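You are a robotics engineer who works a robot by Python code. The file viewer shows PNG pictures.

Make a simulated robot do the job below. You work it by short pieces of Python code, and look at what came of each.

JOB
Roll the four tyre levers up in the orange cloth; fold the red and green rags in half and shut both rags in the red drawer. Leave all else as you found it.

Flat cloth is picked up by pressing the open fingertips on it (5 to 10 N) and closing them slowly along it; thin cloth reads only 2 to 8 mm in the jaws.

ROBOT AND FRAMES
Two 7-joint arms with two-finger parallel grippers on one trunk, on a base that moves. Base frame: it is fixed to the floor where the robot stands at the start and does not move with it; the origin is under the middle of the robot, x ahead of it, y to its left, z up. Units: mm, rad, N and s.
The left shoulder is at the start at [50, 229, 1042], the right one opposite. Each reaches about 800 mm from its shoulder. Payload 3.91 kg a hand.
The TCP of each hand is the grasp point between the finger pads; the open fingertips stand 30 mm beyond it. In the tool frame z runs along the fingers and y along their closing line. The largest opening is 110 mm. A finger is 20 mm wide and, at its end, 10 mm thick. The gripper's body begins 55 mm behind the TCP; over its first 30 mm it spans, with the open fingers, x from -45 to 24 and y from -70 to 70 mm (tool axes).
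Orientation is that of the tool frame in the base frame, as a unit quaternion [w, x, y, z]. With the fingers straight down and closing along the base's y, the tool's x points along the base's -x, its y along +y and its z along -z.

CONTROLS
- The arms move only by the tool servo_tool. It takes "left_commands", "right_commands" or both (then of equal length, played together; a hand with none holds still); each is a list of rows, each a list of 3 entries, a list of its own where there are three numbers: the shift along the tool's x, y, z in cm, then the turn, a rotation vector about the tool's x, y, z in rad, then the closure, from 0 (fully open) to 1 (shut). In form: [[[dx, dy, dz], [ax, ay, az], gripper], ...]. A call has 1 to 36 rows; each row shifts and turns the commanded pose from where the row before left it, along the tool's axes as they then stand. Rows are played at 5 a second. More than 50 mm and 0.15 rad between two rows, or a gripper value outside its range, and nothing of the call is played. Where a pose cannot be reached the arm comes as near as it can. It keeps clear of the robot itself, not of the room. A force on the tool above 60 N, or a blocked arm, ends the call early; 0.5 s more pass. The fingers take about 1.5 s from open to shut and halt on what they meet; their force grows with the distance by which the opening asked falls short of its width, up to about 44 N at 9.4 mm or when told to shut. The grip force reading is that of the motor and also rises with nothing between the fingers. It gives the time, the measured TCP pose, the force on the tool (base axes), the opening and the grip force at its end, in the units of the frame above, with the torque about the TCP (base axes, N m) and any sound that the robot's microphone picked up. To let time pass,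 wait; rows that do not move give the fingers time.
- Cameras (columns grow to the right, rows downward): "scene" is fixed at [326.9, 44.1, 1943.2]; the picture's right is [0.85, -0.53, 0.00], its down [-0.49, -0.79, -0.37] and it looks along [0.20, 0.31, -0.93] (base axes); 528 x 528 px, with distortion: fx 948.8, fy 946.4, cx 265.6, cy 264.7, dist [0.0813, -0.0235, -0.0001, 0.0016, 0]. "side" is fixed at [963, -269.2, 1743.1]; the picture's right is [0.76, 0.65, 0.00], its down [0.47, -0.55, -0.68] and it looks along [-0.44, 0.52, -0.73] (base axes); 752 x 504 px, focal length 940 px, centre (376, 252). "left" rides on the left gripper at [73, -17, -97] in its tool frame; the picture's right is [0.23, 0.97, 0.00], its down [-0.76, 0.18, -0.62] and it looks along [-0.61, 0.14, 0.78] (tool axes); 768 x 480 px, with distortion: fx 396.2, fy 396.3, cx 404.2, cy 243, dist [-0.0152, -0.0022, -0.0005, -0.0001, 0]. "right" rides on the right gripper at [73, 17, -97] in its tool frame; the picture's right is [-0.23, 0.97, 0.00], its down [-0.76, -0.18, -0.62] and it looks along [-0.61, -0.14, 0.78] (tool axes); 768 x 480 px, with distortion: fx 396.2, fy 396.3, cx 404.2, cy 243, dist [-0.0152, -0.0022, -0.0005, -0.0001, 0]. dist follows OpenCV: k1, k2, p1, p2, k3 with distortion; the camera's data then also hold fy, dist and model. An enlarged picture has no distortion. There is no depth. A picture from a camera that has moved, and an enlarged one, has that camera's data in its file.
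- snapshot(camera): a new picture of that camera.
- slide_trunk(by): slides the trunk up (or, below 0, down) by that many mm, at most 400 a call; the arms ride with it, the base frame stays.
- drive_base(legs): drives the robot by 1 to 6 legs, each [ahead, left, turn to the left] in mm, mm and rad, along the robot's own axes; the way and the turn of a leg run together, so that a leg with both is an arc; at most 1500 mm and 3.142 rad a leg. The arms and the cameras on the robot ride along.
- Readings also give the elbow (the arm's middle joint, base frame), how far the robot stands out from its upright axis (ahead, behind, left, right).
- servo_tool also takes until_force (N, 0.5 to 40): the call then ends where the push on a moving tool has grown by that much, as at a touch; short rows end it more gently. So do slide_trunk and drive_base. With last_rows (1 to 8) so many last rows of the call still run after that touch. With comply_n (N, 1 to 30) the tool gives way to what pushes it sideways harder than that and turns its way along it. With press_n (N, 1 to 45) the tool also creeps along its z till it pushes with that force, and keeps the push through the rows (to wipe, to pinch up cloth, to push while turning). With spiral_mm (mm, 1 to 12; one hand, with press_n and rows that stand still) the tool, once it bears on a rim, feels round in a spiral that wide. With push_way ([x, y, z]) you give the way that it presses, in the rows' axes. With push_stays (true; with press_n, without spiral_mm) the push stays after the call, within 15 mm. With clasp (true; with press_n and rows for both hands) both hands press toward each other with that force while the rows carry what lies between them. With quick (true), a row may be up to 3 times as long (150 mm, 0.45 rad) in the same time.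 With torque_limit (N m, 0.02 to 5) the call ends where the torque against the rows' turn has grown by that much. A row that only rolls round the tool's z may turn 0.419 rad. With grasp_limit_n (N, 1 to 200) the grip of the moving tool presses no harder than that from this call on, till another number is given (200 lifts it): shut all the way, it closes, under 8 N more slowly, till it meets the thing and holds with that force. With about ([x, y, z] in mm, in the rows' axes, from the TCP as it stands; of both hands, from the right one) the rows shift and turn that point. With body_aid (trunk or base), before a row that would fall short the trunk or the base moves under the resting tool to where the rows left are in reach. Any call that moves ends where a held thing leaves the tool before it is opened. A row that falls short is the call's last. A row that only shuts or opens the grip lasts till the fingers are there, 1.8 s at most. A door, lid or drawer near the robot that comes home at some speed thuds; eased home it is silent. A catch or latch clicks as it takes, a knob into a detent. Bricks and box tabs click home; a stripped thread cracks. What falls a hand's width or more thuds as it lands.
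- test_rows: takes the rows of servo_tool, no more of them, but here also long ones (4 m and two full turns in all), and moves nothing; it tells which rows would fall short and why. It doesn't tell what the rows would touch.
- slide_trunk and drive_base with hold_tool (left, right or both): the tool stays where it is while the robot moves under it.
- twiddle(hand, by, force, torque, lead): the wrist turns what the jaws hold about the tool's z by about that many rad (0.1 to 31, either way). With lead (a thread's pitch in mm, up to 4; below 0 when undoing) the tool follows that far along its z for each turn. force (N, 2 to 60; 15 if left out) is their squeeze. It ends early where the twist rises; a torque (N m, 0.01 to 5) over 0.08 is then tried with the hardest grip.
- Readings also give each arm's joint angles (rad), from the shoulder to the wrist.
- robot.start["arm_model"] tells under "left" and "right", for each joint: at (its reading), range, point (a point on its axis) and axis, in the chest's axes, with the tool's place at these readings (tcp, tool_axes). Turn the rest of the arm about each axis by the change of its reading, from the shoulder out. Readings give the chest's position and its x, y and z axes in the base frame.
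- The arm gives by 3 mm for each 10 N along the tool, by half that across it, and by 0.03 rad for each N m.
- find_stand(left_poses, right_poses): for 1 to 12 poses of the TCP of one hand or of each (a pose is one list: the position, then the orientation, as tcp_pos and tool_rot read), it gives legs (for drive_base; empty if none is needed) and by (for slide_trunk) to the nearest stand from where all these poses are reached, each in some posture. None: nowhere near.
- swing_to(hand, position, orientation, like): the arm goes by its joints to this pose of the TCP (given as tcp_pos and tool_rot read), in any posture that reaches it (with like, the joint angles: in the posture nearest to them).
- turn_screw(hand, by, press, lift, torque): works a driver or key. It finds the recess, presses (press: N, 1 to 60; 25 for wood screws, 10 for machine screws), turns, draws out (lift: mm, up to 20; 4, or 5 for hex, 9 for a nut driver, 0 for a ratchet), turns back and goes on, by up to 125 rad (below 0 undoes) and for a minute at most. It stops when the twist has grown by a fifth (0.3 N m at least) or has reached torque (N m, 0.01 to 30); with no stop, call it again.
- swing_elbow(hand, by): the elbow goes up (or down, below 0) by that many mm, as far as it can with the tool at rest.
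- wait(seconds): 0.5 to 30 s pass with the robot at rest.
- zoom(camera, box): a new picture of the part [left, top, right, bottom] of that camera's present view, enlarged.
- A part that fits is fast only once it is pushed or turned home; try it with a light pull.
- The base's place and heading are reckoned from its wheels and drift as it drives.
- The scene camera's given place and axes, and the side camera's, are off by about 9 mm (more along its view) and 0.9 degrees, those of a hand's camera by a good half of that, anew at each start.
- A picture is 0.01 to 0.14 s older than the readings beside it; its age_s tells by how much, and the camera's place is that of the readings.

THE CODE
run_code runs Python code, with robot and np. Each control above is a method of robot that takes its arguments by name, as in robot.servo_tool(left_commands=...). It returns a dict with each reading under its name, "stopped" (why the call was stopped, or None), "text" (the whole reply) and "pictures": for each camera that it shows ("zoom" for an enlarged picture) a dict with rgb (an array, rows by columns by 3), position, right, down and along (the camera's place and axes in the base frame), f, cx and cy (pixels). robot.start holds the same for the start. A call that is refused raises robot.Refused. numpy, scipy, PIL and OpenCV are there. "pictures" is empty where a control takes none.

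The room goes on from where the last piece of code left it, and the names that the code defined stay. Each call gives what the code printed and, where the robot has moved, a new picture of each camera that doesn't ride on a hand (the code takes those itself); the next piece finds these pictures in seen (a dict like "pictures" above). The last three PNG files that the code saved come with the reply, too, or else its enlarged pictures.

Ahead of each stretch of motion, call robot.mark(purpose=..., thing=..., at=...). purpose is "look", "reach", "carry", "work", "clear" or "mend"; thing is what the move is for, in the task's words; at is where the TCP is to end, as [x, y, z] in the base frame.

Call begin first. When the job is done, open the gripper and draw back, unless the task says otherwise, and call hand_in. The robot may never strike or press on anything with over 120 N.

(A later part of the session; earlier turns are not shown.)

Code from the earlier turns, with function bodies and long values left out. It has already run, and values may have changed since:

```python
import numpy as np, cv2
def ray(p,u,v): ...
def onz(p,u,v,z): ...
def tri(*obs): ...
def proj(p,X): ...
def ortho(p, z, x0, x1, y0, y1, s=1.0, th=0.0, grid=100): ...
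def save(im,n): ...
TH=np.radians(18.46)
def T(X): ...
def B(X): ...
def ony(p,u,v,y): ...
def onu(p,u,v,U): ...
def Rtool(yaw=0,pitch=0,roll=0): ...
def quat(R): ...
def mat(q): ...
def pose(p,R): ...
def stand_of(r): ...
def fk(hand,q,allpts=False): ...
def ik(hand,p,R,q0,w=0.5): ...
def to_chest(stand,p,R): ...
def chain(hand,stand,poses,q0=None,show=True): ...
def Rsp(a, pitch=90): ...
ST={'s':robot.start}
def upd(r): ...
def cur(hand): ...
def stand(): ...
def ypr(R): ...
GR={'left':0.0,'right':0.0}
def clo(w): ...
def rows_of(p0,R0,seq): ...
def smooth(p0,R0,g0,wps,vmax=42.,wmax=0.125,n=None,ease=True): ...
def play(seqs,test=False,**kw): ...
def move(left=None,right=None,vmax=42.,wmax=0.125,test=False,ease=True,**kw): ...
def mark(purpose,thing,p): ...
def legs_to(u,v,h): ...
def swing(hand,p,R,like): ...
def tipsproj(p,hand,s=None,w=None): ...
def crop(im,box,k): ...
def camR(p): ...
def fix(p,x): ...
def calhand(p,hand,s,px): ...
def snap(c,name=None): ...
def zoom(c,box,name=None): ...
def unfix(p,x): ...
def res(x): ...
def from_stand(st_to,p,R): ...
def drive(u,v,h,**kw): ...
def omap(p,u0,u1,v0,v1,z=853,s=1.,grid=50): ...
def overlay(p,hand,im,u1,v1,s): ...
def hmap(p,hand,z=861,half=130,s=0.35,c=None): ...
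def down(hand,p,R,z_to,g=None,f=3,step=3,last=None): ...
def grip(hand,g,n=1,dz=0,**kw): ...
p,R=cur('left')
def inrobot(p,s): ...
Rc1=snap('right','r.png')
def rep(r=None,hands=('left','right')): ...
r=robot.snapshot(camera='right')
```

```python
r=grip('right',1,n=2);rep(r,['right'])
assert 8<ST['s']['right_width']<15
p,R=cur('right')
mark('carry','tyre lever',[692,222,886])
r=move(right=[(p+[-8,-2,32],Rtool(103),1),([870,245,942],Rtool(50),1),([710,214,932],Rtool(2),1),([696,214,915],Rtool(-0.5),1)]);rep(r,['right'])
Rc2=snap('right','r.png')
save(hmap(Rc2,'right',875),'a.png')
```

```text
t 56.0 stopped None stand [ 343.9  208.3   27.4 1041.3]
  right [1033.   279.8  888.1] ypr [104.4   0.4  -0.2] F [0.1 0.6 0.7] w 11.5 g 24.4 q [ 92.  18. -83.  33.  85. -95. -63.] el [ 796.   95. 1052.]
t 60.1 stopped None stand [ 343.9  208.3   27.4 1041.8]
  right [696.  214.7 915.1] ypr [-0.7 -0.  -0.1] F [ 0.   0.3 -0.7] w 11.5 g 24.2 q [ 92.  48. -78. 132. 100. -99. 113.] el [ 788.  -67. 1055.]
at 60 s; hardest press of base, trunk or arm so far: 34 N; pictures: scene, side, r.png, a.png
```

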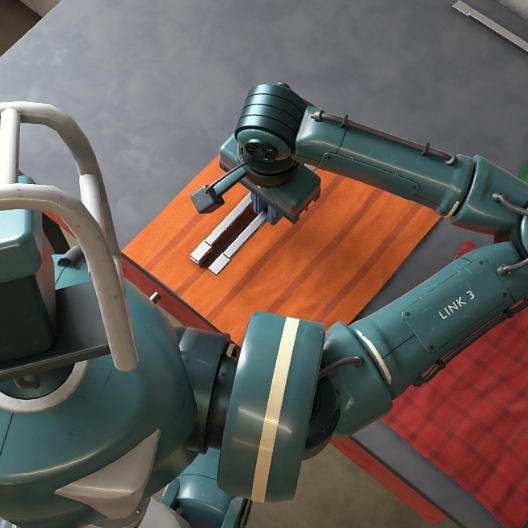

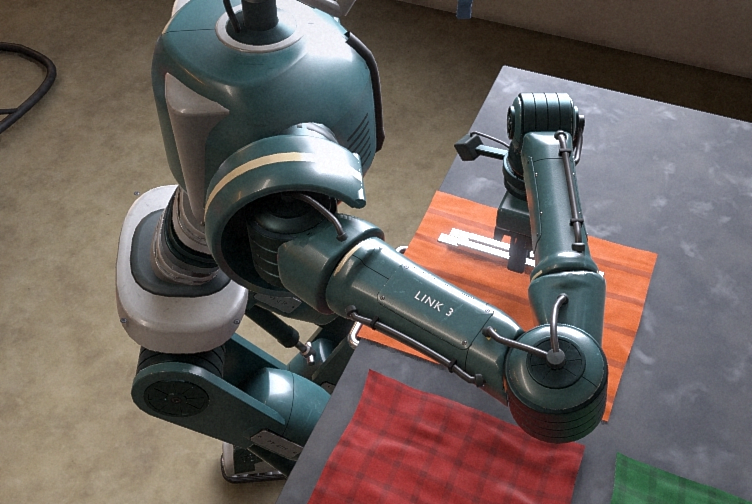

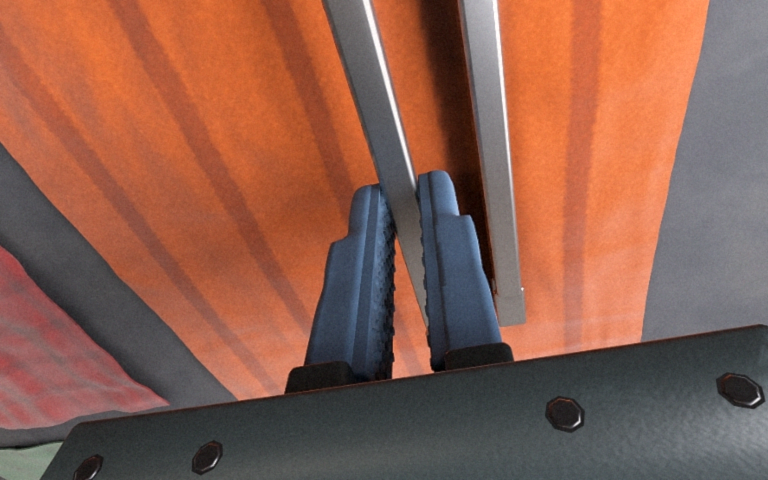

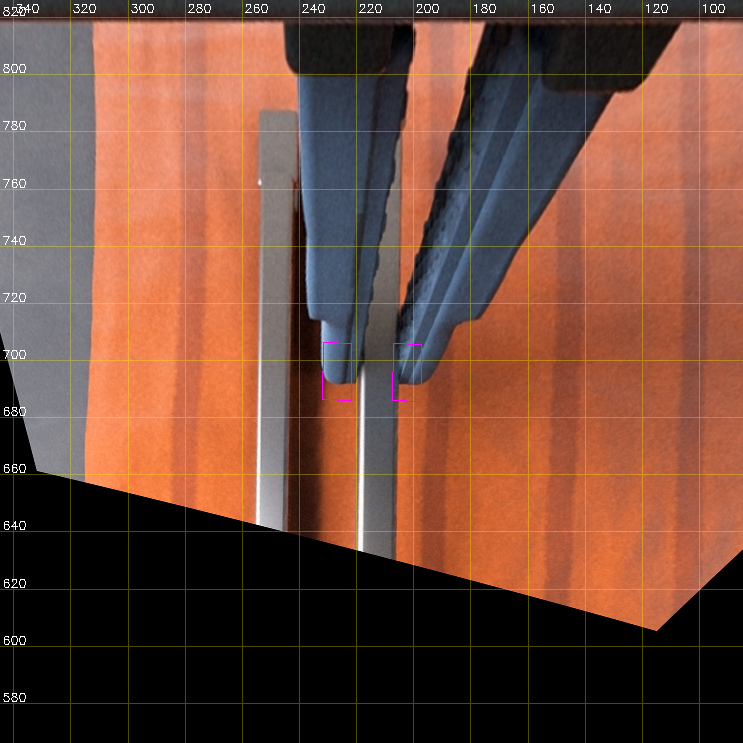

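```python
r=move(right=[([690,220,897],Rtool(-0.6),1)],vmax=15);rep(r,['right'])
r=down('right',[690,220],Rtool(-0.6),880,step=2.5,f=2.5);rep(r,['right'])
pC,RC=cur('right')
mark('clear','tyre lever',pC+[0,0,40])
r=grip('right',clo(19));rep(r,['right'])
mark('reach','tyre lever',[1113,126,889])
RD=Rtool(90,0,-10)
r=move(right=[(pC+[0,0,34],RC,clo(19)),(pC+[30,-10,55],Rtool(8),clo(30)),([950,160,945],Rtool(62,0,-5),clo(30)),([1085,128,925],Rtool(88,0,-10),clo(30)),([1105,126,911],RD,clo(30))]);rep(r,['right'])
Rd1=snap('right','r.png')
save(hmap(Rd1,'right',865),'a.png')
```

```text
t 61.4 stopped None stand [ 344.   208.3   27.4 1041.8]
  right [690.  220.1 896.5] ypr [-0.6 -0.1 -0.1] F [ 0.3  0.4 -1.4] w 11.5 g 24.6 q [ 90.  47. -80. 133.  97. -97. 114.] el [ 791.  -59. 1046.]
t 63.3 stopped stopped in row 7 (right hand): the force on the tool changed by as much as was asked; the commanded pose now lies on the row's line, as far along as the tool got stand [ 343.9  208.3   27.4 1041.8]
  right [689.9 220.4 884.2] ypr [-0.6  0.3  0.2] F [-0.2  0.2  0.8] w 11.5 g 24.2 q [ 89.  47. -81. 134.  94. -96. 114.] el [ 790.  -61. 1040.]
t 63.9 stopped None stand [ 343.9  208.3   27.4 1041.8]
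  right [689.9 220.4 884.1] ypr [-0.6  0.3  0.2] F [-0.2  0.4  0.1] w 19.5 g 0.0 q [ 89.  47. -81. 134.  94. -96. 114.] el [ 790.  -61. 1040.]
t 67.5 stopped None stand [ 343.7  208.3   27.4 1042.4]
  right [1105.   127.1  909.6] ypr [90.3 -0.1 -9.9] F [-0.2  0.3  0.6] w 30.5 g 0.0 q [ 92.  36. -79.  37.  76. -90. -62.] el [ 802.    2. 1055.]
at 67 s; hardest press of base, trunk or arm so far: 34 N; pictures: scene, side, r.png, a.png
```

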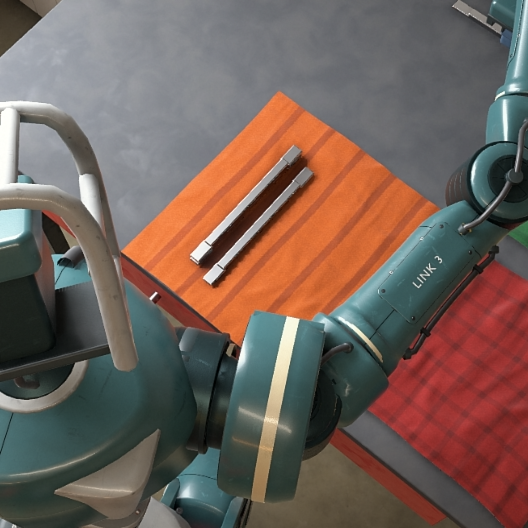

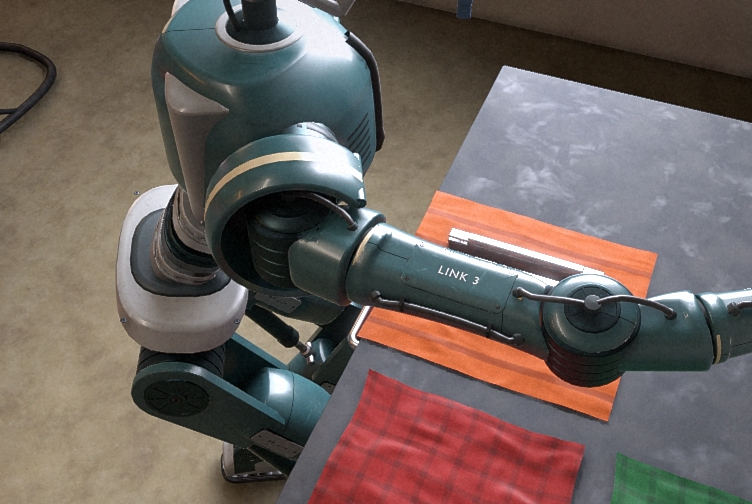

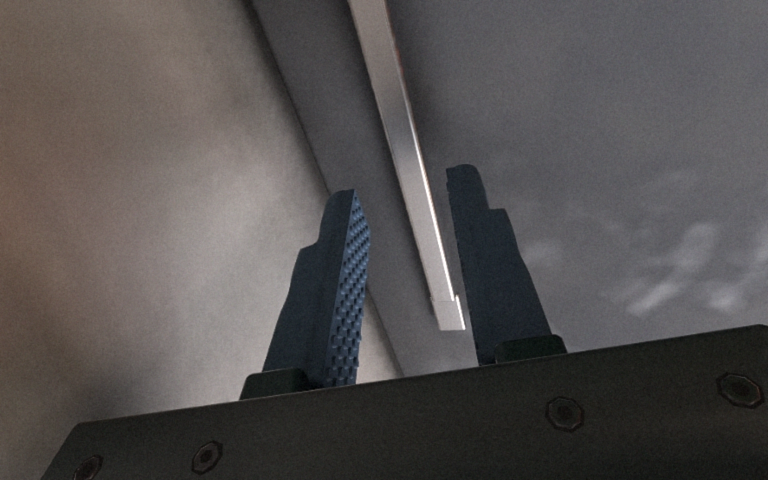

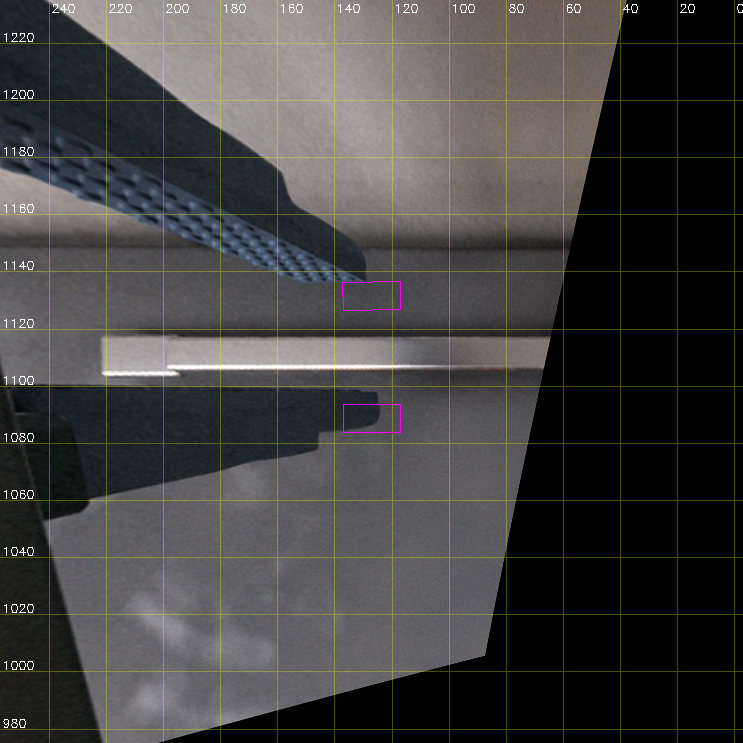

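```python
r=down('right',[1107.3,124.5],Rtool(90,0,-10),885,g=clo(24),step=3.5,f=2.5);rep(r,['right'])
p,R=cur('right')
r=play({'right':[(p+[0,0,0.5],R,1)]*4});rep(r,['right'])
Rd2=snap('right','r.png')
```

```text
t 69.8 stopped stopped in row 8 (right hand): the force on the tool changed by as much as was asked; the commanded pose now lies on the row's line, as far along as the tool got stand [ 343.7  208.3   27.4 1042.4]
  right [1107.3  124.3  890.3] ypr [89.9 -0.1 -9.8] F [-0.4  0.1  0.8] w 25.5 g 0.1 q [ 90.  36. -78.  37.  76. -88. -62.] el [ 803.    1. 1045.]
t 71.5 stopped None stand [ 343.6  208.2   27.4 1042.4]
  right [1107.7  124.7  891.1] ypr [89.9 -0.1 -9.8] F [-0.7 -0.7  1.6] w 11.5 g 24.9 q [ 90.  35. -78.  37.  76. -88. -62.] el [ 802.    3. 1046.]
at 72 s; hardest press of base, trunk or arm so far: 34 N; pictures: scene, side, r.png
```

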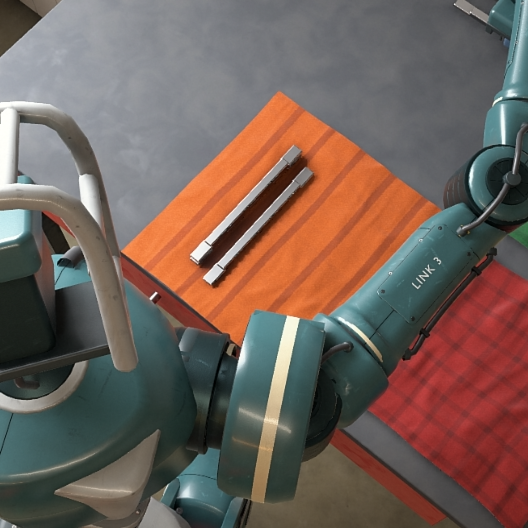

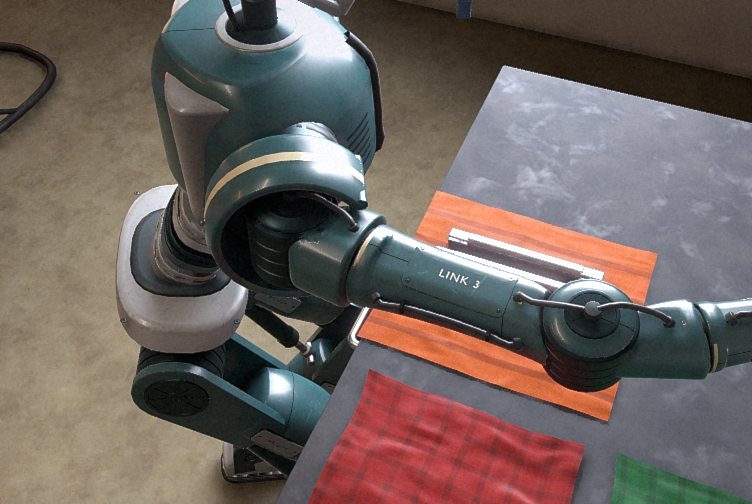

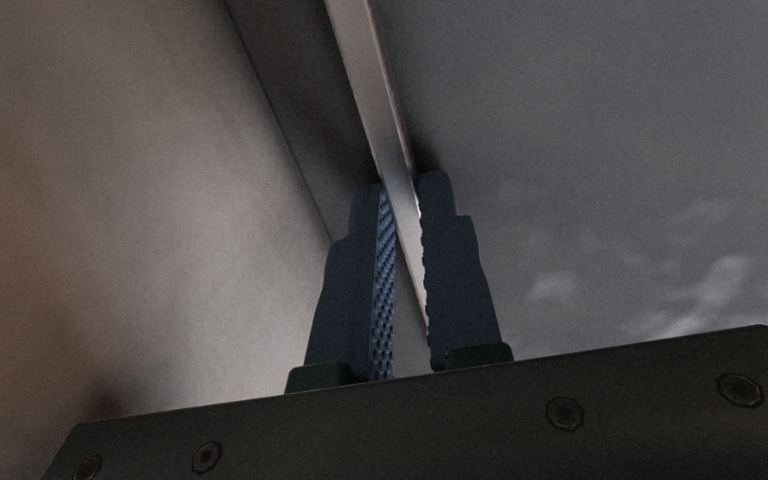

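```python
p,R=cur('right')
mark('carry','tyre lever',pC+[0,0,11])
r=move(right=[(p+[-10,0,28],R,1),([1020,140,940],Rtool(80,0,-5),1),([860,180,945],Rtool(42),1),(pC+[18,-3,48],Rtool(1),1),(pC+[0,0,26],RC,1)]);rep(r,['right'])
Rd3=snap('right','r.png')
za_=zoom('scene',[170,140,320,290],'a.png');zb_=zoom('side',[430,200,630,320],'b.png')
```

```text
t 75.5 stopped None stand [ 343.3  208.3   27.4 1042.9]
  right [689.1 220.3 909.1] ypr [-0.5  0.4  0.3] F [ 0.3  0.2 -1.2] w 11.5 g 24.5 q [ 92.  47. -79. 133.  99. -98. 114.] el [ 791.  -60. 1053.]
at 75 s; hardest press of base, trunk or arm so far: 34 N; pictures: scene, side, r.png, a.png, b.png
```

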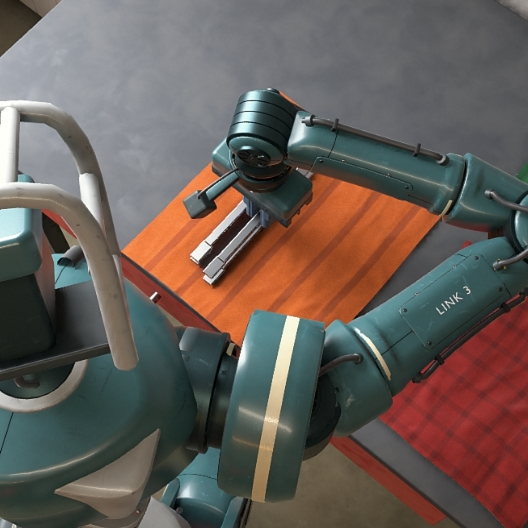

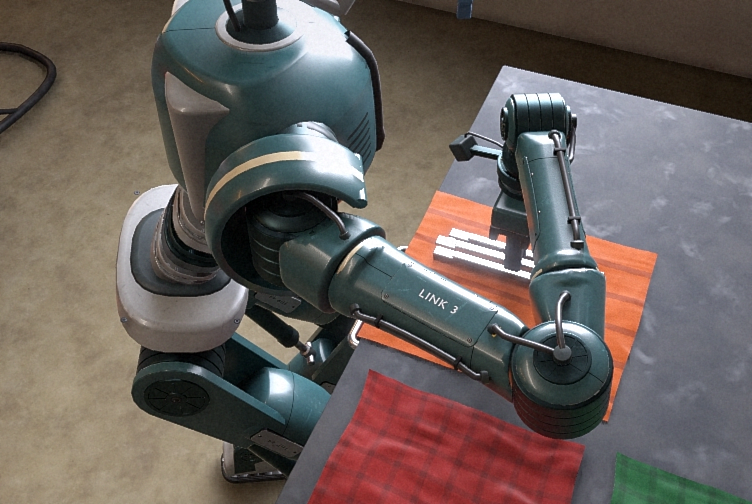

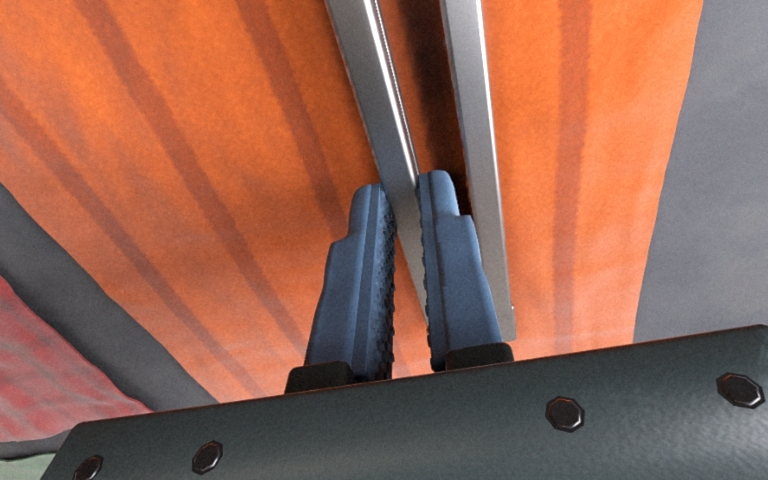

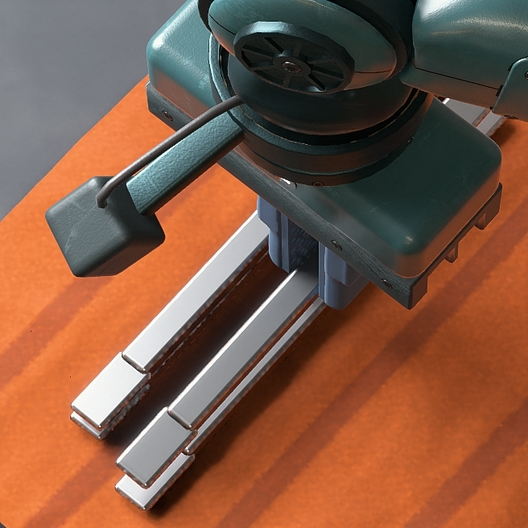

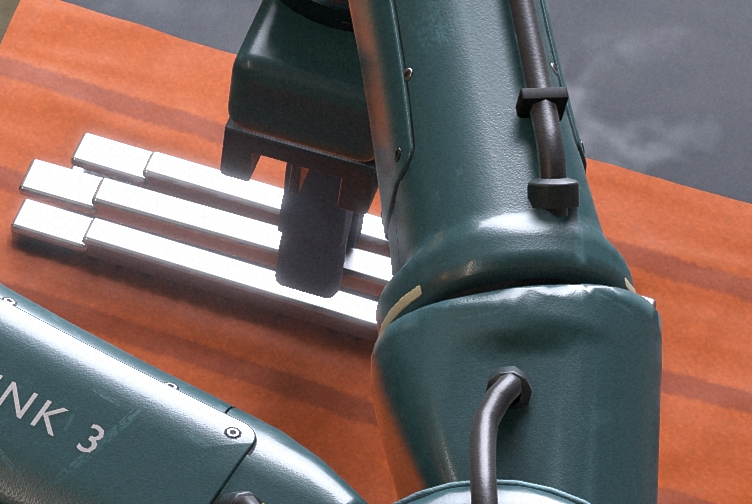

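```python
for nm,a,b in [('B',(99,430),(73,163)),('B2',(71,405),(86,133)),('D',(146,483),(21,189)),('D2',(117,462),(35,159)),('C',(144,505),(13,229)),('C2',(116,486),(26,199))]:
    X=tri((za_,*a),(zb_,*b));print(nm,T(X[0]),X[1])
r=down('right',pC+[1,0,0],RC,889,step=2.5,f=2.5);rep(r,['right'])
pD,RD=cur('right')
mark('clear','tyre lever',pD+[0,0,15])
r=grip('right',clo(19));rep(r,['right'])
Rd4=snap('right','r.png')
za_=zoom('scene',[170,140,320,290],'a.png')
```

```text
B [599.7 254.2 862.2] [0.3, 0.3]
B2 [599.9 267.  864.9] [0.4, 0.4]
D [591.5 224.9 875.1] [0.4, 0.4]
D2 [591.1 237.5 876.8] [0.4, 0.4]
C [589.8 225.6 854.3] [0.9, 0.9]
C2 [589.1 237.6 856.4] [0.1, 0.1]
t 77.5 stopped stopped in row 8 (right hand): the force on the tool changed by as much as was asked; the commanded pose now lies on the row's line, as far along as the tool got stand [ 343.7  208.3   27.4 1042.9]
  right [691.8 220.5 896.1] ypr [-0.9  0.4  0.2] F [-0.2  0.1  0.6] w 11.5 g 23.9 q [ 90.  47. -80. 133.  96. -97. 114.] el [ 791.  -61. 1046.]
t 78.1 stopped None stand [ 343.7  208.3   27.4 1042.9]
  right [691.7 220.5 896.1] ypr [-0.9  0.3  0.2] F [-0.3  0.6  0.2] w 19.5 g 0.0 q [ 90.  47. -80. 133.  96. -97. 114.] el [ 791.  -61. 1046.]
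at 78 s; hardest press of base, trunk or arm so far: 34 N; pictures: scene, side, r.png, a.png
```

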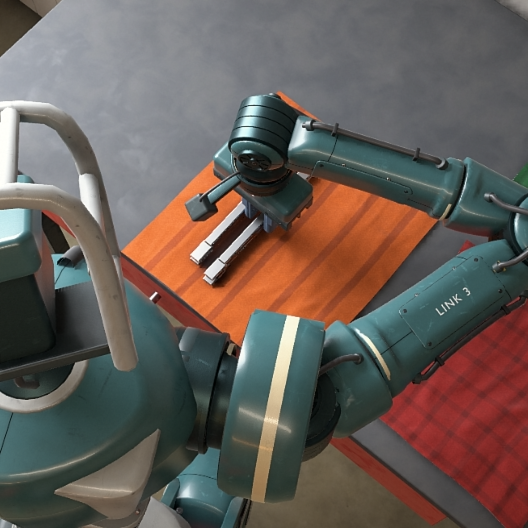

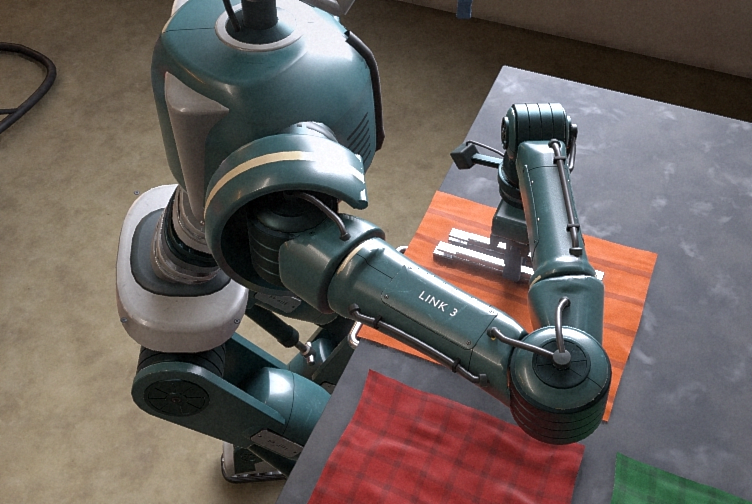

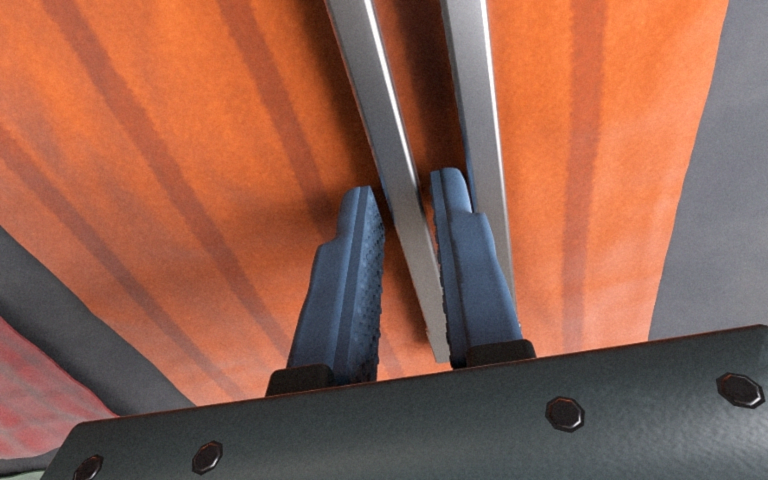

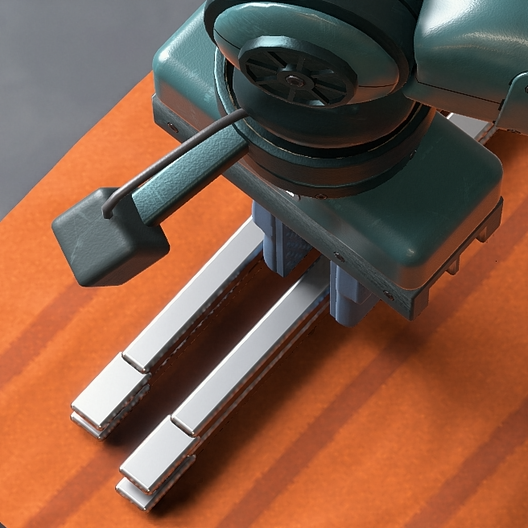

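```python
Rg=Rtool(-0.6)
mark('work','tyre levers',[694,235,887])
r=move(right=[(pD+[0,0,16],RD,clo(19)),([693,230,915],Rg,clo(45)),([694,235,912],Rg,clo(58))],vmax=12);rep(r,['right'])
r=move(right=[([694,235,887.5],Rg,clo(58))],vmax=8);rep(r,['right'])
p,R=cur('right')
r=play({'right':[(p,Rg,clo(w)) for w in (50,44,40,36,32,28,24,20,20)]},grasp_limit_n=15);rep(r,['right'])
Rd5=snap('right','r.png')
za_=zoom('scene',[170,140,320,290],'a.png')
```

```text
t 79.4 stopped None stand [ 343.7  208.2   27.4 1042.9]
  right [694.5 234.7 912.2] ypr [-0.6 -0.  -0.1] F [0.1 0.1 0.9] w 58.1 g 0.0 q [ 92.  44. -79. 130.  99. -99. 114.] el [ 795.  -44. 1053.]
t 81.1 stopped None stand [ 343.7  208.3   27.4 1042.9]
  right [693.6 235.4 886.9] ypr [-0.6 -0.  -0.1] F [ 0.4  0.5 -0.1] w 58.1 g 0.1 q [ 89.  44. -81. 131.  94. -97. 114.] el [ 795.  -45. 1040.]
t 88.4 stopped None stand [ 343.7  208.3   27.4 1042.9]
  right [693.7 234.9 887.4] ypr [-0.5  0.1  0.6] F [-0.1  0.6  0.2] w 26.7 g 13.1 q [ 88.  45. -81. 131.  94. -96. 114.] el [ 795.  -48. 1040.]
at 90 s; hardest press of base, trunk or arm so far: 34 N; pictures: scene, side, r.png, a.png
```

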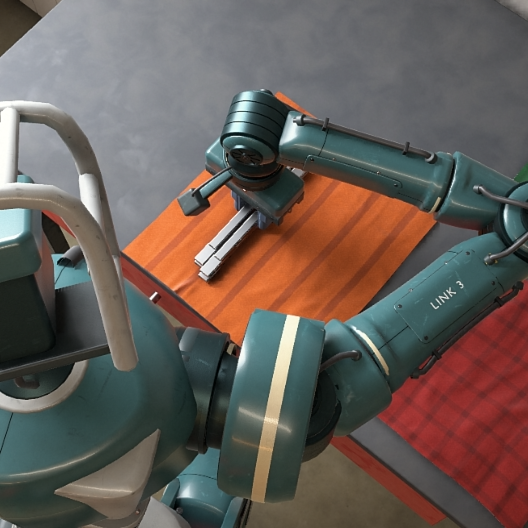

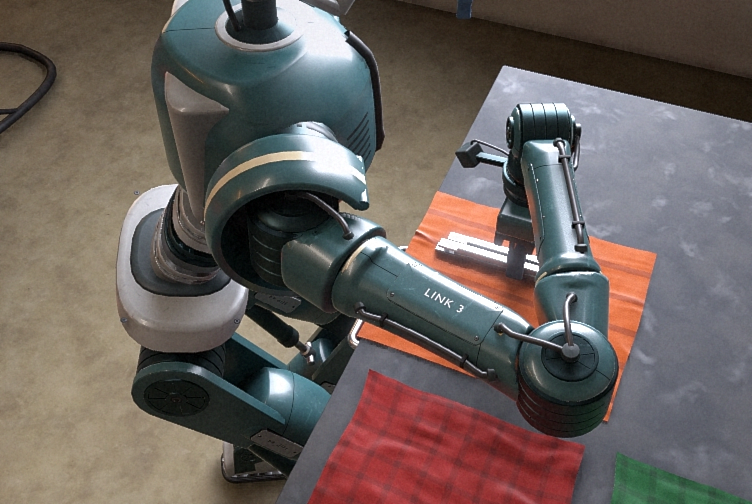

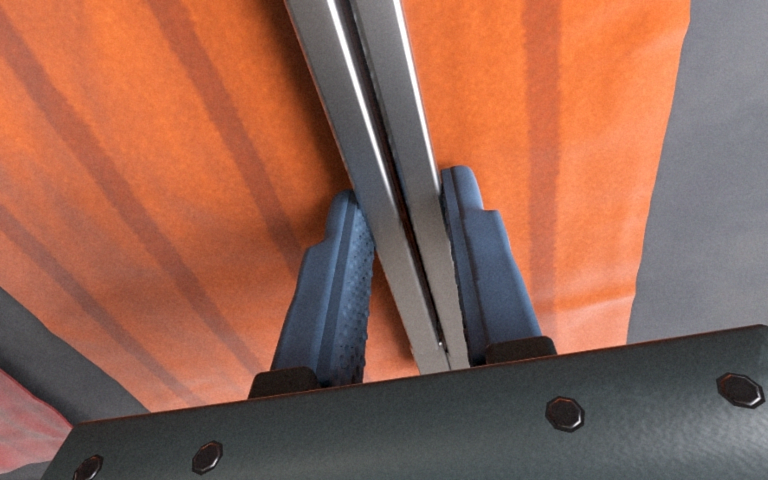

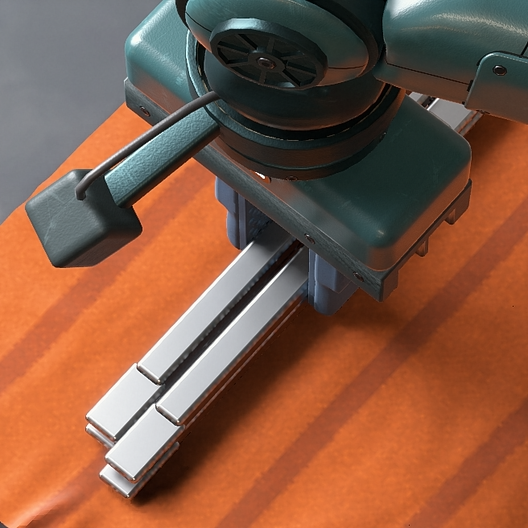

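```python
p,R=cur('right')
mark('clear','tyre levers',[700,150,965])
r=grip('right',clo(40),grasp_limit_n=200)
r=move(right=[(p+[0,0,30],R,clo(40)),([700,205,950],Rtool(3),clo(40)),([705,130,970],Rtool(10),clo(40))],vmax=35);rep(r)
Re=snap('right','r.png')
za_=zoom('scene',[110,80,390,360],'a.png');zb_=zoom('side',[410,170,680,350],'b.png')
```

```text
t 92.8 stopped None stand [ 343.8  208.4   27.4 1042.9]
  left [477.1 650.9 964.2] ypr [22.4  0.  -0.3] F [0.4 0.5 0.1] w 51.0 g 0.0 q [  95.   81.  -71.  126.  105. -108.   43.] el [ 205.  735. 1055.]
  right [704.9 130.8 969.9] ypr [10.  -0.2  0.1] F [0.1 0.5 0.4] w 39.8 g 0.1 q [  95.   66.  -67.  136.  113. -107.   92.] el [ 747. -151. 1064.]
at 93 s; hardest press of base, trunk or arm so far: 34 N; pictures: scene, side, r.png, a.png, b.png
```

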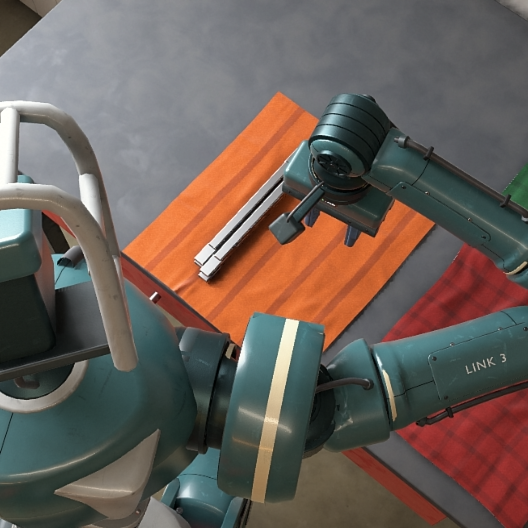

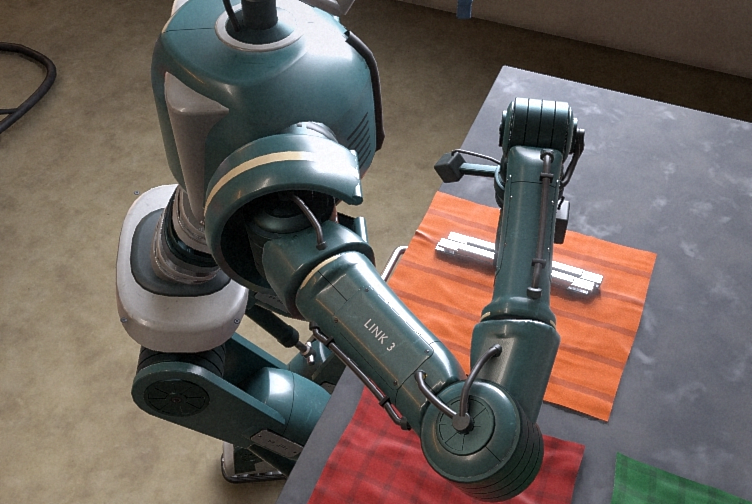

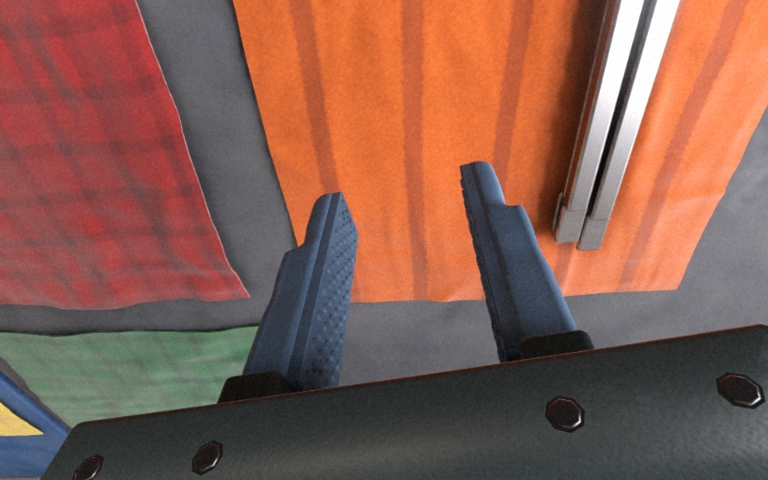

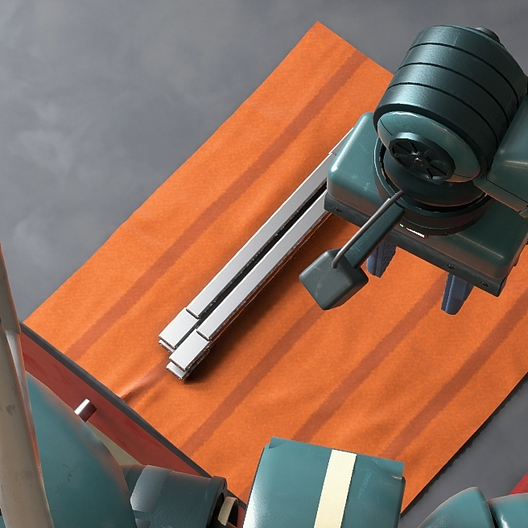

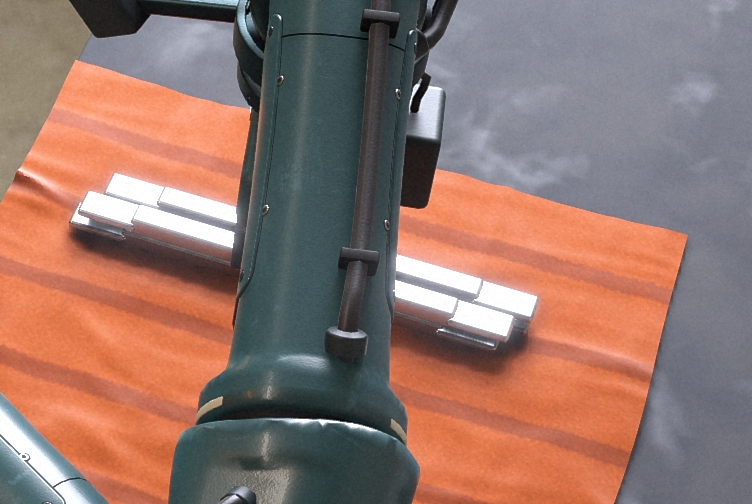

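```python
def tipP(tip,R): return np.array(tip,float)-30*R[:,2]
def spin_path(v0,ztab,amax=360,u=603,shift=100,step=15):
    out=[]
    for a in np.arange(0,amax+.1,step):
        s=np.clip(min(a,amax-a)/60,0,1);s=np.sin(s*np.pi/2)
        R=Rsp(a,90-6*s);tip=[u+30,v0+shift*np.clip(a/150,0,1),ztab+15+21*s]
        out.append((f'a{a:.0f}',tipP(tip,R),R))
    return out
for st3 in [(300,20,45,1162),(290,10,40,1172)]:
    print(st3)
    Rt=Rtool(0,0,45)
    ql=chain('left',st3,[('pinch',[595,315,883],Rtool(0)),('over',tipP([595,238,885],Rt),Rt)],ST['s']['left_joint angles'])
    chain('right',st3,[('pinch',[805,315,883],Rtool(0)),('over',tipP([805,238,885],Rt),Rt)],ST['s']['right_joint angles'])
    sp=spin_path(246,851,390,step=30)
    for g in ([-10,20,20,100,-60,0,120],[-10,20,20,100,60,0,120],[-10,20,20,100,0,0,170]):
        q=chain('left',st3,[('pre',[520,246,866],Rsp(0))]+sp[:1],np.radians(g))
    q=chain('left',st3,sp,q[-1])
```

```text
(300, 20, 45, 1162)
pinch    err   0.0 [ 77.  15. -91.  95.  77. -87.  35.] elbow [ 339.  471. 1093.]
over     err   0.0 [  85.  -19. -109.   90.   67. -114.   65.] elbow [ 459.  335. 1132.]
pinch    err   0.0 [ 79.  24. -88.  67.  82. -84.  88.] elbow [ 777.   18. 1108.]
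over     err   0.0 [ 65.  67. -82. 110.  75. -34.  89.] elbow [ 784. -211. 1103.]
pre      err   0.0 [-20.  25. -39. 121.  15.   0. 171.] elbow [ 30. 244. 888.]
a0       err   0.0 [ -8.  13. -42. 110.  14.  -5. 170.] elbow [112. 240. 858.]
pre      err   0.0 [-29.  11. -26. 121.  87. -17.  90.] elbow [ 43. 158. 886.]
a0       err   0.0 [-19.  -4. -26. 110.  69. -23. 100.] elbow [133. 136. 865.]
pre      err   0.0 [-20.  25. -39. 121.  15.   0. 171.] elbow [ 30. 244. 888.]
a0       err   0.0 [ -8.  13. -42. 110.  14.  -5. 170.] elbow [112. 240. 858.]
a0       err   0.0 [ -8.  13. -42. 110.  14.  -5. 170.] elbow [112. 240. 858.]
a30      err   0.0 [ -3.  18. -43. 115.   2. -15. 159.] elbow [115. 274. 862.]
a60      err   0.0 [  4.  24. -48. 117.  -7. -18. 147.] elbow [118. 322. 875.]
a90      err   0.0 [ 11.  30. -53. 115. -18. -18. 134.] elbow [119. 362. 892.]
a120     err   0.0 [ 18.  35. -58. 114. -28. -18. 121.] elbow [122. 396. 913.]
a150     err   0.0 [ 24.  39. -64. 113. -38. -18. 107.] elbow [125. 424. 936.]
a180     err   0.0 [ 31.  41. -72. 113. -46. -22.  90.] elbow [134. 445. 954.]
a210     err   0.0 [ 38.  42. -81. 113. -51. -26.  69.] elbow [144. 463. 973.]
a240     err   0.0 [ 45.  43. -89. 113. -54. -30.  46.] elbow [157. 477. 993.]
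a270     err   0.0 [ 52.  42. -97. 113. -55. -34.  22.] elbow [ 170.  489. 1011.]
a300     err   0.0 [  58.   42. -105.  113.  -56.  -39.   -3.] elbow [ 184.  498. 1029.]
a330     err   0.0 [  64.   40. -112.  113.  -56.  -43.  -29.] elbow [ 199.  505. 1047.]
a360     err   0.0 [  67.   38. -118.  111.  -60.  -47.  -53.] elbow [ 214.  506. 1055.]
a390     err   0.0 [  67.   34. -123.  105.  -68.  -54.  -75.] elbow [ 230.  501. 1048.]
(290, 10, 40, 1172)
pinch    err   0.0 [ 76.  21. -90.  96.  76. -86.  36.] elbow [ 341.  474. 1099.]
over     err   0.0 [  84.  -14. -109.   91.   66. -114.   66.] elbow [ 465.  337. 1134.]
pinch    err   0.0 [ 79.  12. -89.  52.  83. -82.  81.] elbow [ 736.   25. 1115.]
over     err   0.0 [ 63.  56. -79. 102.  78. -37.  83.] elbow [ 764. -212. 1089.]
pre      err   0.0 [-23.  25. -34. 120.  15.   3. 171.] elbow [ 31. 247. 901.]
a0       err   0.0 [-10.  14. -37. 109.  14.  -3. 170.] elbow [112. 242. 870.]
pre      err   0.0 [-33.   4. -18. 120.  91. -23.  82.] elbow [ 54. 133. 902.]
a0       err   0.0 [-21.  -6. -19. 109.  74. -24.  93.] elbow [137. 127. 878.]
pre      err   0.0 [-23.  25. -34. 120.  15.   3. 171.] elbow [ 31. 247. 901.]
a0       err   0.0 [-10.  14. -37. 109.  14.  -3. 170.] elbow [112. 242. 870.]
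a0       err   0.0 [-10.  14. -37. 109.  14.  -3. 170.] elbow [112. 242. 870.]
a30      err   0.0 [ -6.  18. -38. 115.   2. -13. 158.] elbow [114. 272. 874.]
a60      err   0.0 [ -0.  25. -42. 116.  -8. -16. 147.] elbow [116. 317. 885.]
a90      err   0.0 [  5.  31. -46. 115. -19. -16. 134.] elbow [118. 355. 901.]
a120     err   0.0 [ 11.  36. -50. 114. -30. -16. 122.] elbow [120. 388. 919.]
a150     err   0.0 [ 17.  40. -55. 112. -41. -16. 108.] elbow [123. 415. 940.]
a180     err   0.0 [ 23.  43. -63. 112. -49. -20.  91.] elbow [131. 436. 956.]
a210     err   0.0 [ 30.  45. -72. 112. -54. -24.  70.] elbow [141. 454. 974.]
a240     err   0.0 [ 37.  46. -80. 112. -57. -28.  46.] elbow [152. 468. 991.]
a270     err   0.0 [ 43.  47. -87. 112. -58. -32.  21.] elbow [ 163.  480. 1006.]
a300     err   0.0 [ 49.  47. -95. 112. -59. -36.  -5.] elbow [ 174.  489. 1021.]
a330     err   0.0 [  54.   46. -101.  112.  -59.  -39.  -32.] elbow [ 186.  496. 1035.]
a360     err   0.0 [  57.   45. -107.  110.  -63.  -43.  -55.] elbow [ 197.  498. 1040.]
a390     err   0.0 [  57.   42. -111.  105.  -73.  -49.  -77.] elbow [ 210.  493. 1032.]
at 93 s; hardest press of base, trunk or arm so far: 34 N; pictures: none, as the robot has not moved
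```

```python
def drive_path(pts,**kw):
    x,y,hd=ST['s']['robot x, y, heading'];legs=[]
    for u,v,h in pts:
        t=B([u,v,0]);d=t[:2]-[x,y];th=np.radians(h)+TH-hd
        d=np.array([[np.cos(hd),np.sin(hd)],[-np.sin(hd),np.cos(hd)]])@d
        if abs(th)>1e-3: d=np.linalg.solve(np.array([[np.sin(th),-(1-np.cos(th))],[1-np.cos(th),np.sin(th)]])/th,d)
        legs.append([float(d[0]),float(d[1]),float(th)]);x,y,hd=t[0],t[1],hd+th
    return upd(robot.drive_base(legs=legs,**kw))
mark('reach','orange cloth',[665,55,970])
r=drive_path([(298,175,27),(295,15,43)]);rep(r)
r=upd(robot.slide_trunk(by=120,hold_tool='both'));rep(r)
Sx=snap('scene');save(omap(Sx,520,900,0,420,853,0.5),'a.png')
```

```text
t 95.2 stopped None stand [ 295.5   17.7   42.7 1043. ]
  left [306.5 479.5 964.3] ypr [37.7 -0.  -0.3] F [-0.   0.2  0.1] w 51.0 g 0.0 q [  95.   81.  -71.  126.  105. -108.   43.] el [  22.  489. 1055.]
  right [664.4  39.1 970.1] ypr [25.5 -0.1 -0.1] F [-0.2 -0.2  0.4] w 39.8 g 0.1 q [  95.   65.  -67.  136.  113. -107.   92.] el [ 779. -222. 1064.]
t 97.6 stopped None stand [ 295.5   17.3   42.7 1162. ]
  left [306.4 479.  963.7] ypr [38.  -0.  -0.3] F [-0.1  0.6  0.2] w 51.0 g 0.1 q [ 81.  85. -83. 131.  89. -89.  41.] el [   6.  478. 1157.]
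  right [664.   38.7 969.2] ypr [25.3 -0.3 -0. ] F [-0.4  0.1  0.4] w 39.8 g 0.1 q [ 79.  70. -79. 142.  89. -94.  89.] el [ 771. -242. 1141.]
at 98 s; hardest press of base, trunk or arm so far: 34 N; pictures: scene, side, a.png
```

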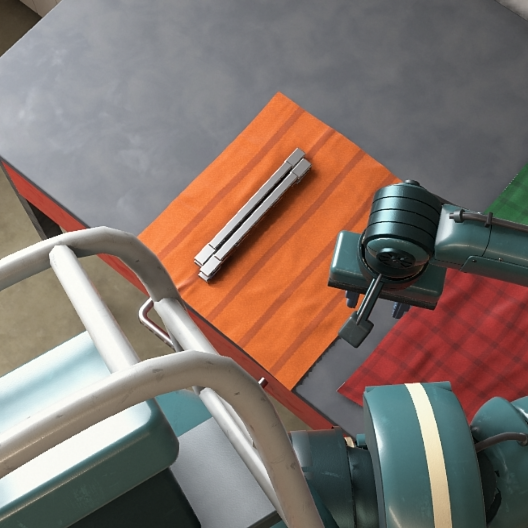

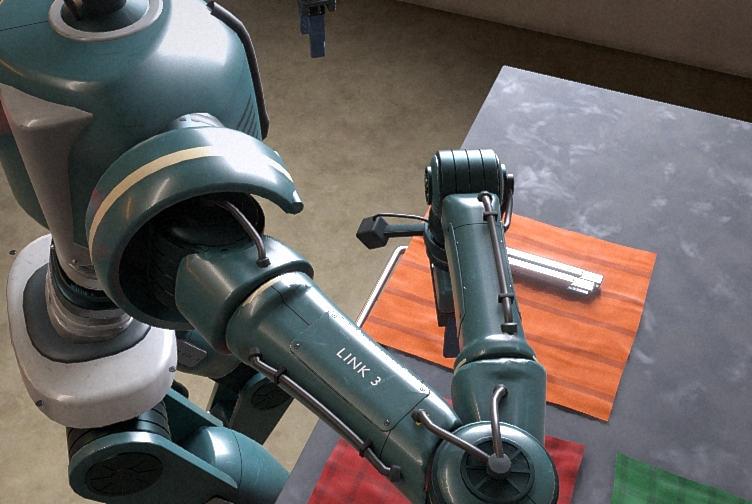

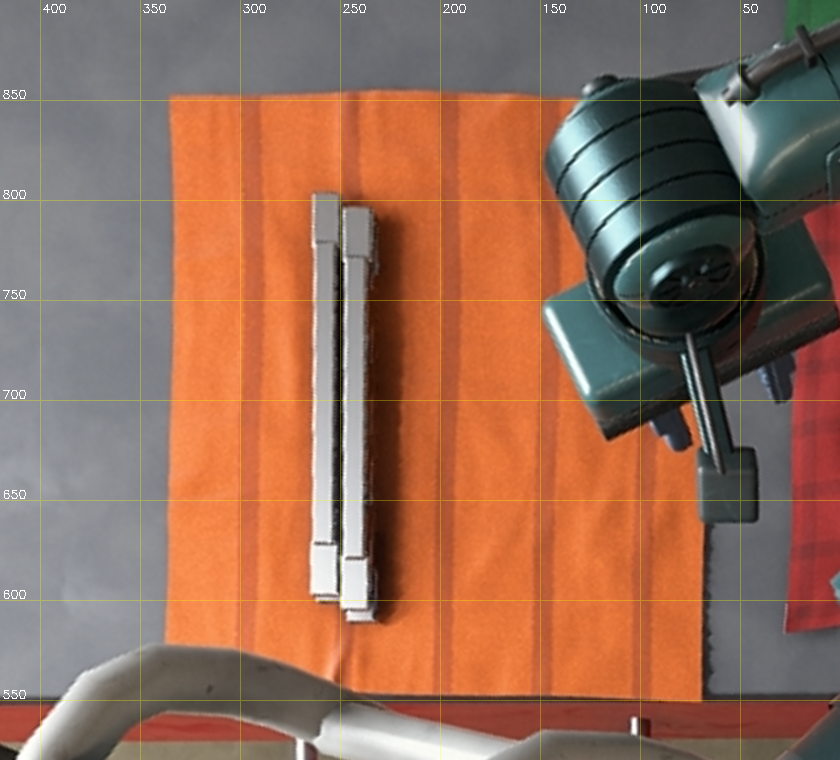

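```python
mark('reach','orange cloth',[605,313,884])
r=move(left=[([560,370,950],Rtool(8),clo(30)),([605,314,905],Rtool(0),clo(26))],right=[([780,265,950],Rtool(5),clo(30)),([795,311,905],Rtool(0),clo(26))]);rep(r)
Lf=snap('left');Rf=snap('right')
save(np.hstack([hmap(Lf,'left',853,100,0.35),hmap(Rf,'right',854,100,0.35)]),'a.png')
```

```text
t 100.4 stopped None stand [ 295.6   17.2   42.7 1164. ]
  left [604.  312.7 905. ] ypr [-0.3  0.1 -0. ] F [-0.2  0.7 -0.2] w 26.5 g 0.1 q [ 79.  17. -89.  95.  79. -89.  36.] el [ 349.  472. 1106.]
  right [795.2 311.1 905.8] ypr [ 0.3  0.1 -0.4] F [-0.1 -0.2  0.2] w 25.3 g 0.1 q [ 78.  21. -82.  66.  78. -89.  87.] el [ 764.   13. 1106.]
at 100 s; hardest press of base, trunk or arm so far: 34 N; pictures: scene, side, a.png
```

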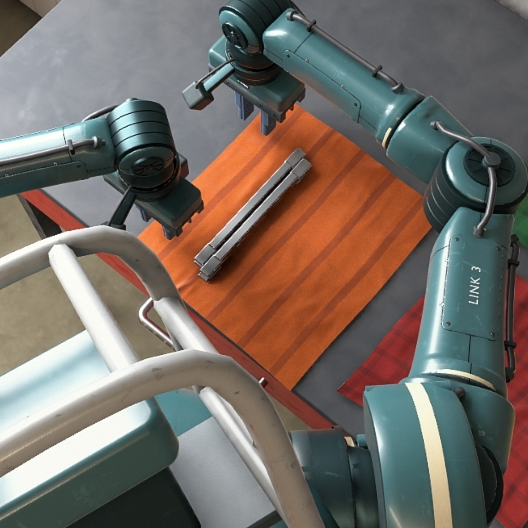

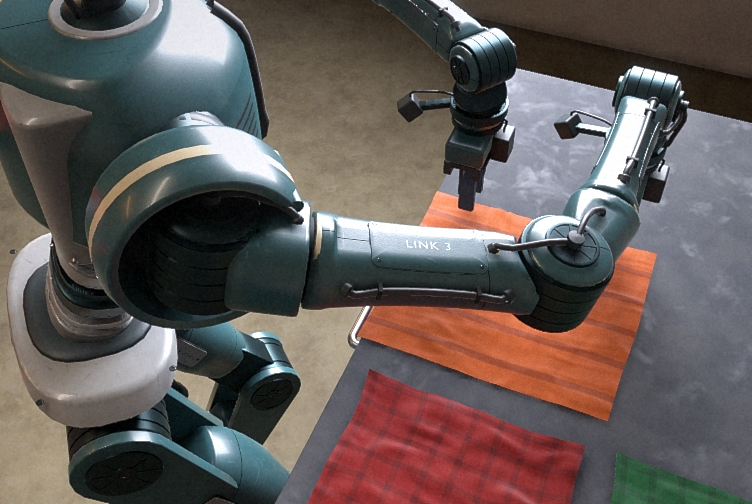

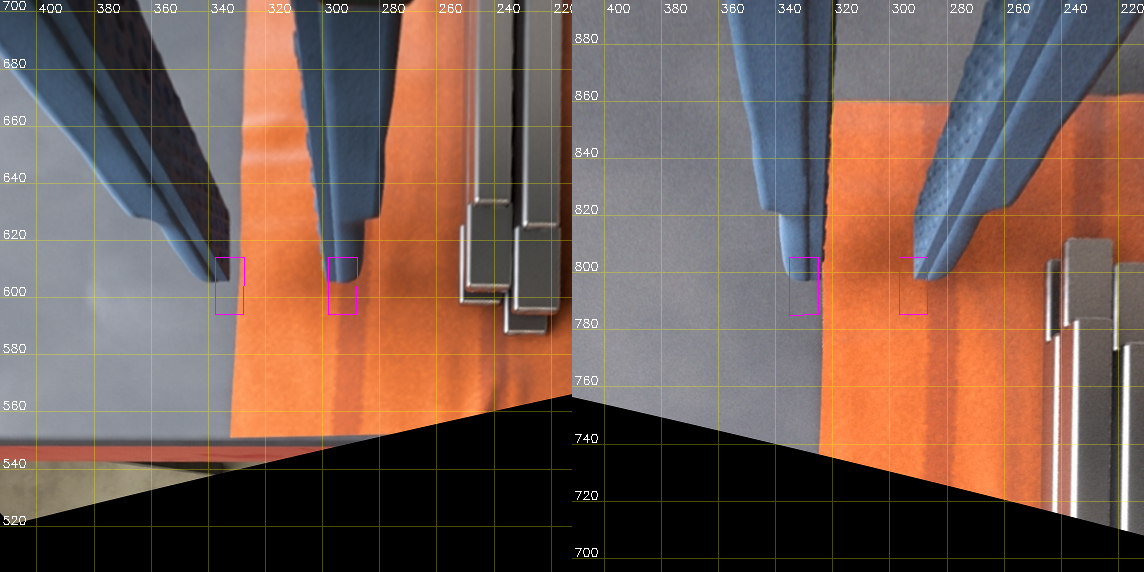

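```python
pl=np.array([604,310.5,888.]);pr=np.array([795,304.5,890.]);Rv=Rtool(-1.5)
r=move(left=[(pl,Rv,GR['left'])],right=[(pr,Rv,GR['right'])],vmax=10);rep(r)
mark('work','orange cloth',[604,302,882])
g0=GR['left']
prof=[(0,g0)]*4+[(-2,clo(21)),(-4,clo(16)),(-6,clo(11)),(-8,clo(6)),(-9,1),(-9,1)]
r=play({'left':[(pl+[0,d,0],Rv,g) for d,g in prof],'right':[(pr+[0,d,0],Rv,g) for d,g in prof]},press_n=7,grasp_limit_n=200);rep(r)
Lg=snap('left','l.png');Rg_=snap('right','r.png')
```

```text
t 101.6 stopped None stand [ 295.6   17.2   42.7 1164. ]
  left [604.  310.3 888.9] ypr [-1.1  0.1 -0. ] F [ 0.1  0.5 -0.1] w 26.5 g 0.1 q [ 77.  16. -90.  94.  78. -87.  35.] el [ 349.  470. 1097.]
  right [795.4 304.1 890.3] ypr [-1.8 -0.1  0.6] F [-0.3  0.5  0.8] w 25.3 g 0.0 q [ 76.  22. -82.  68.  77. -87.  90.] el [ 766.    4. 1097.]
t 103.9 stopped None stand [ 295.    17.    42.7 1164. ]
  left [604.4 302.  881.9] ypr [-1.9 -0.1  0.1] F [-0.7  2.2  8.3] w 1.8 g 39.2 q [ 76.  15. -91.  94.  77. -87.  35.] el [ 353.  465. 1093.]
  right [794.4 296.4 886.3] ypr [-1.6 -0.   0. ] F [-0.3  1.3  5.7] w 1.8 g 34.9 q [ 76.  23. -82.  70.  77. -87.  90.] el [ 768.   -2. 1094.]
at 104 s; hardest press of base, trunk or arm so far: 34 N; pictures: scene, side, l.png, r.png
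```

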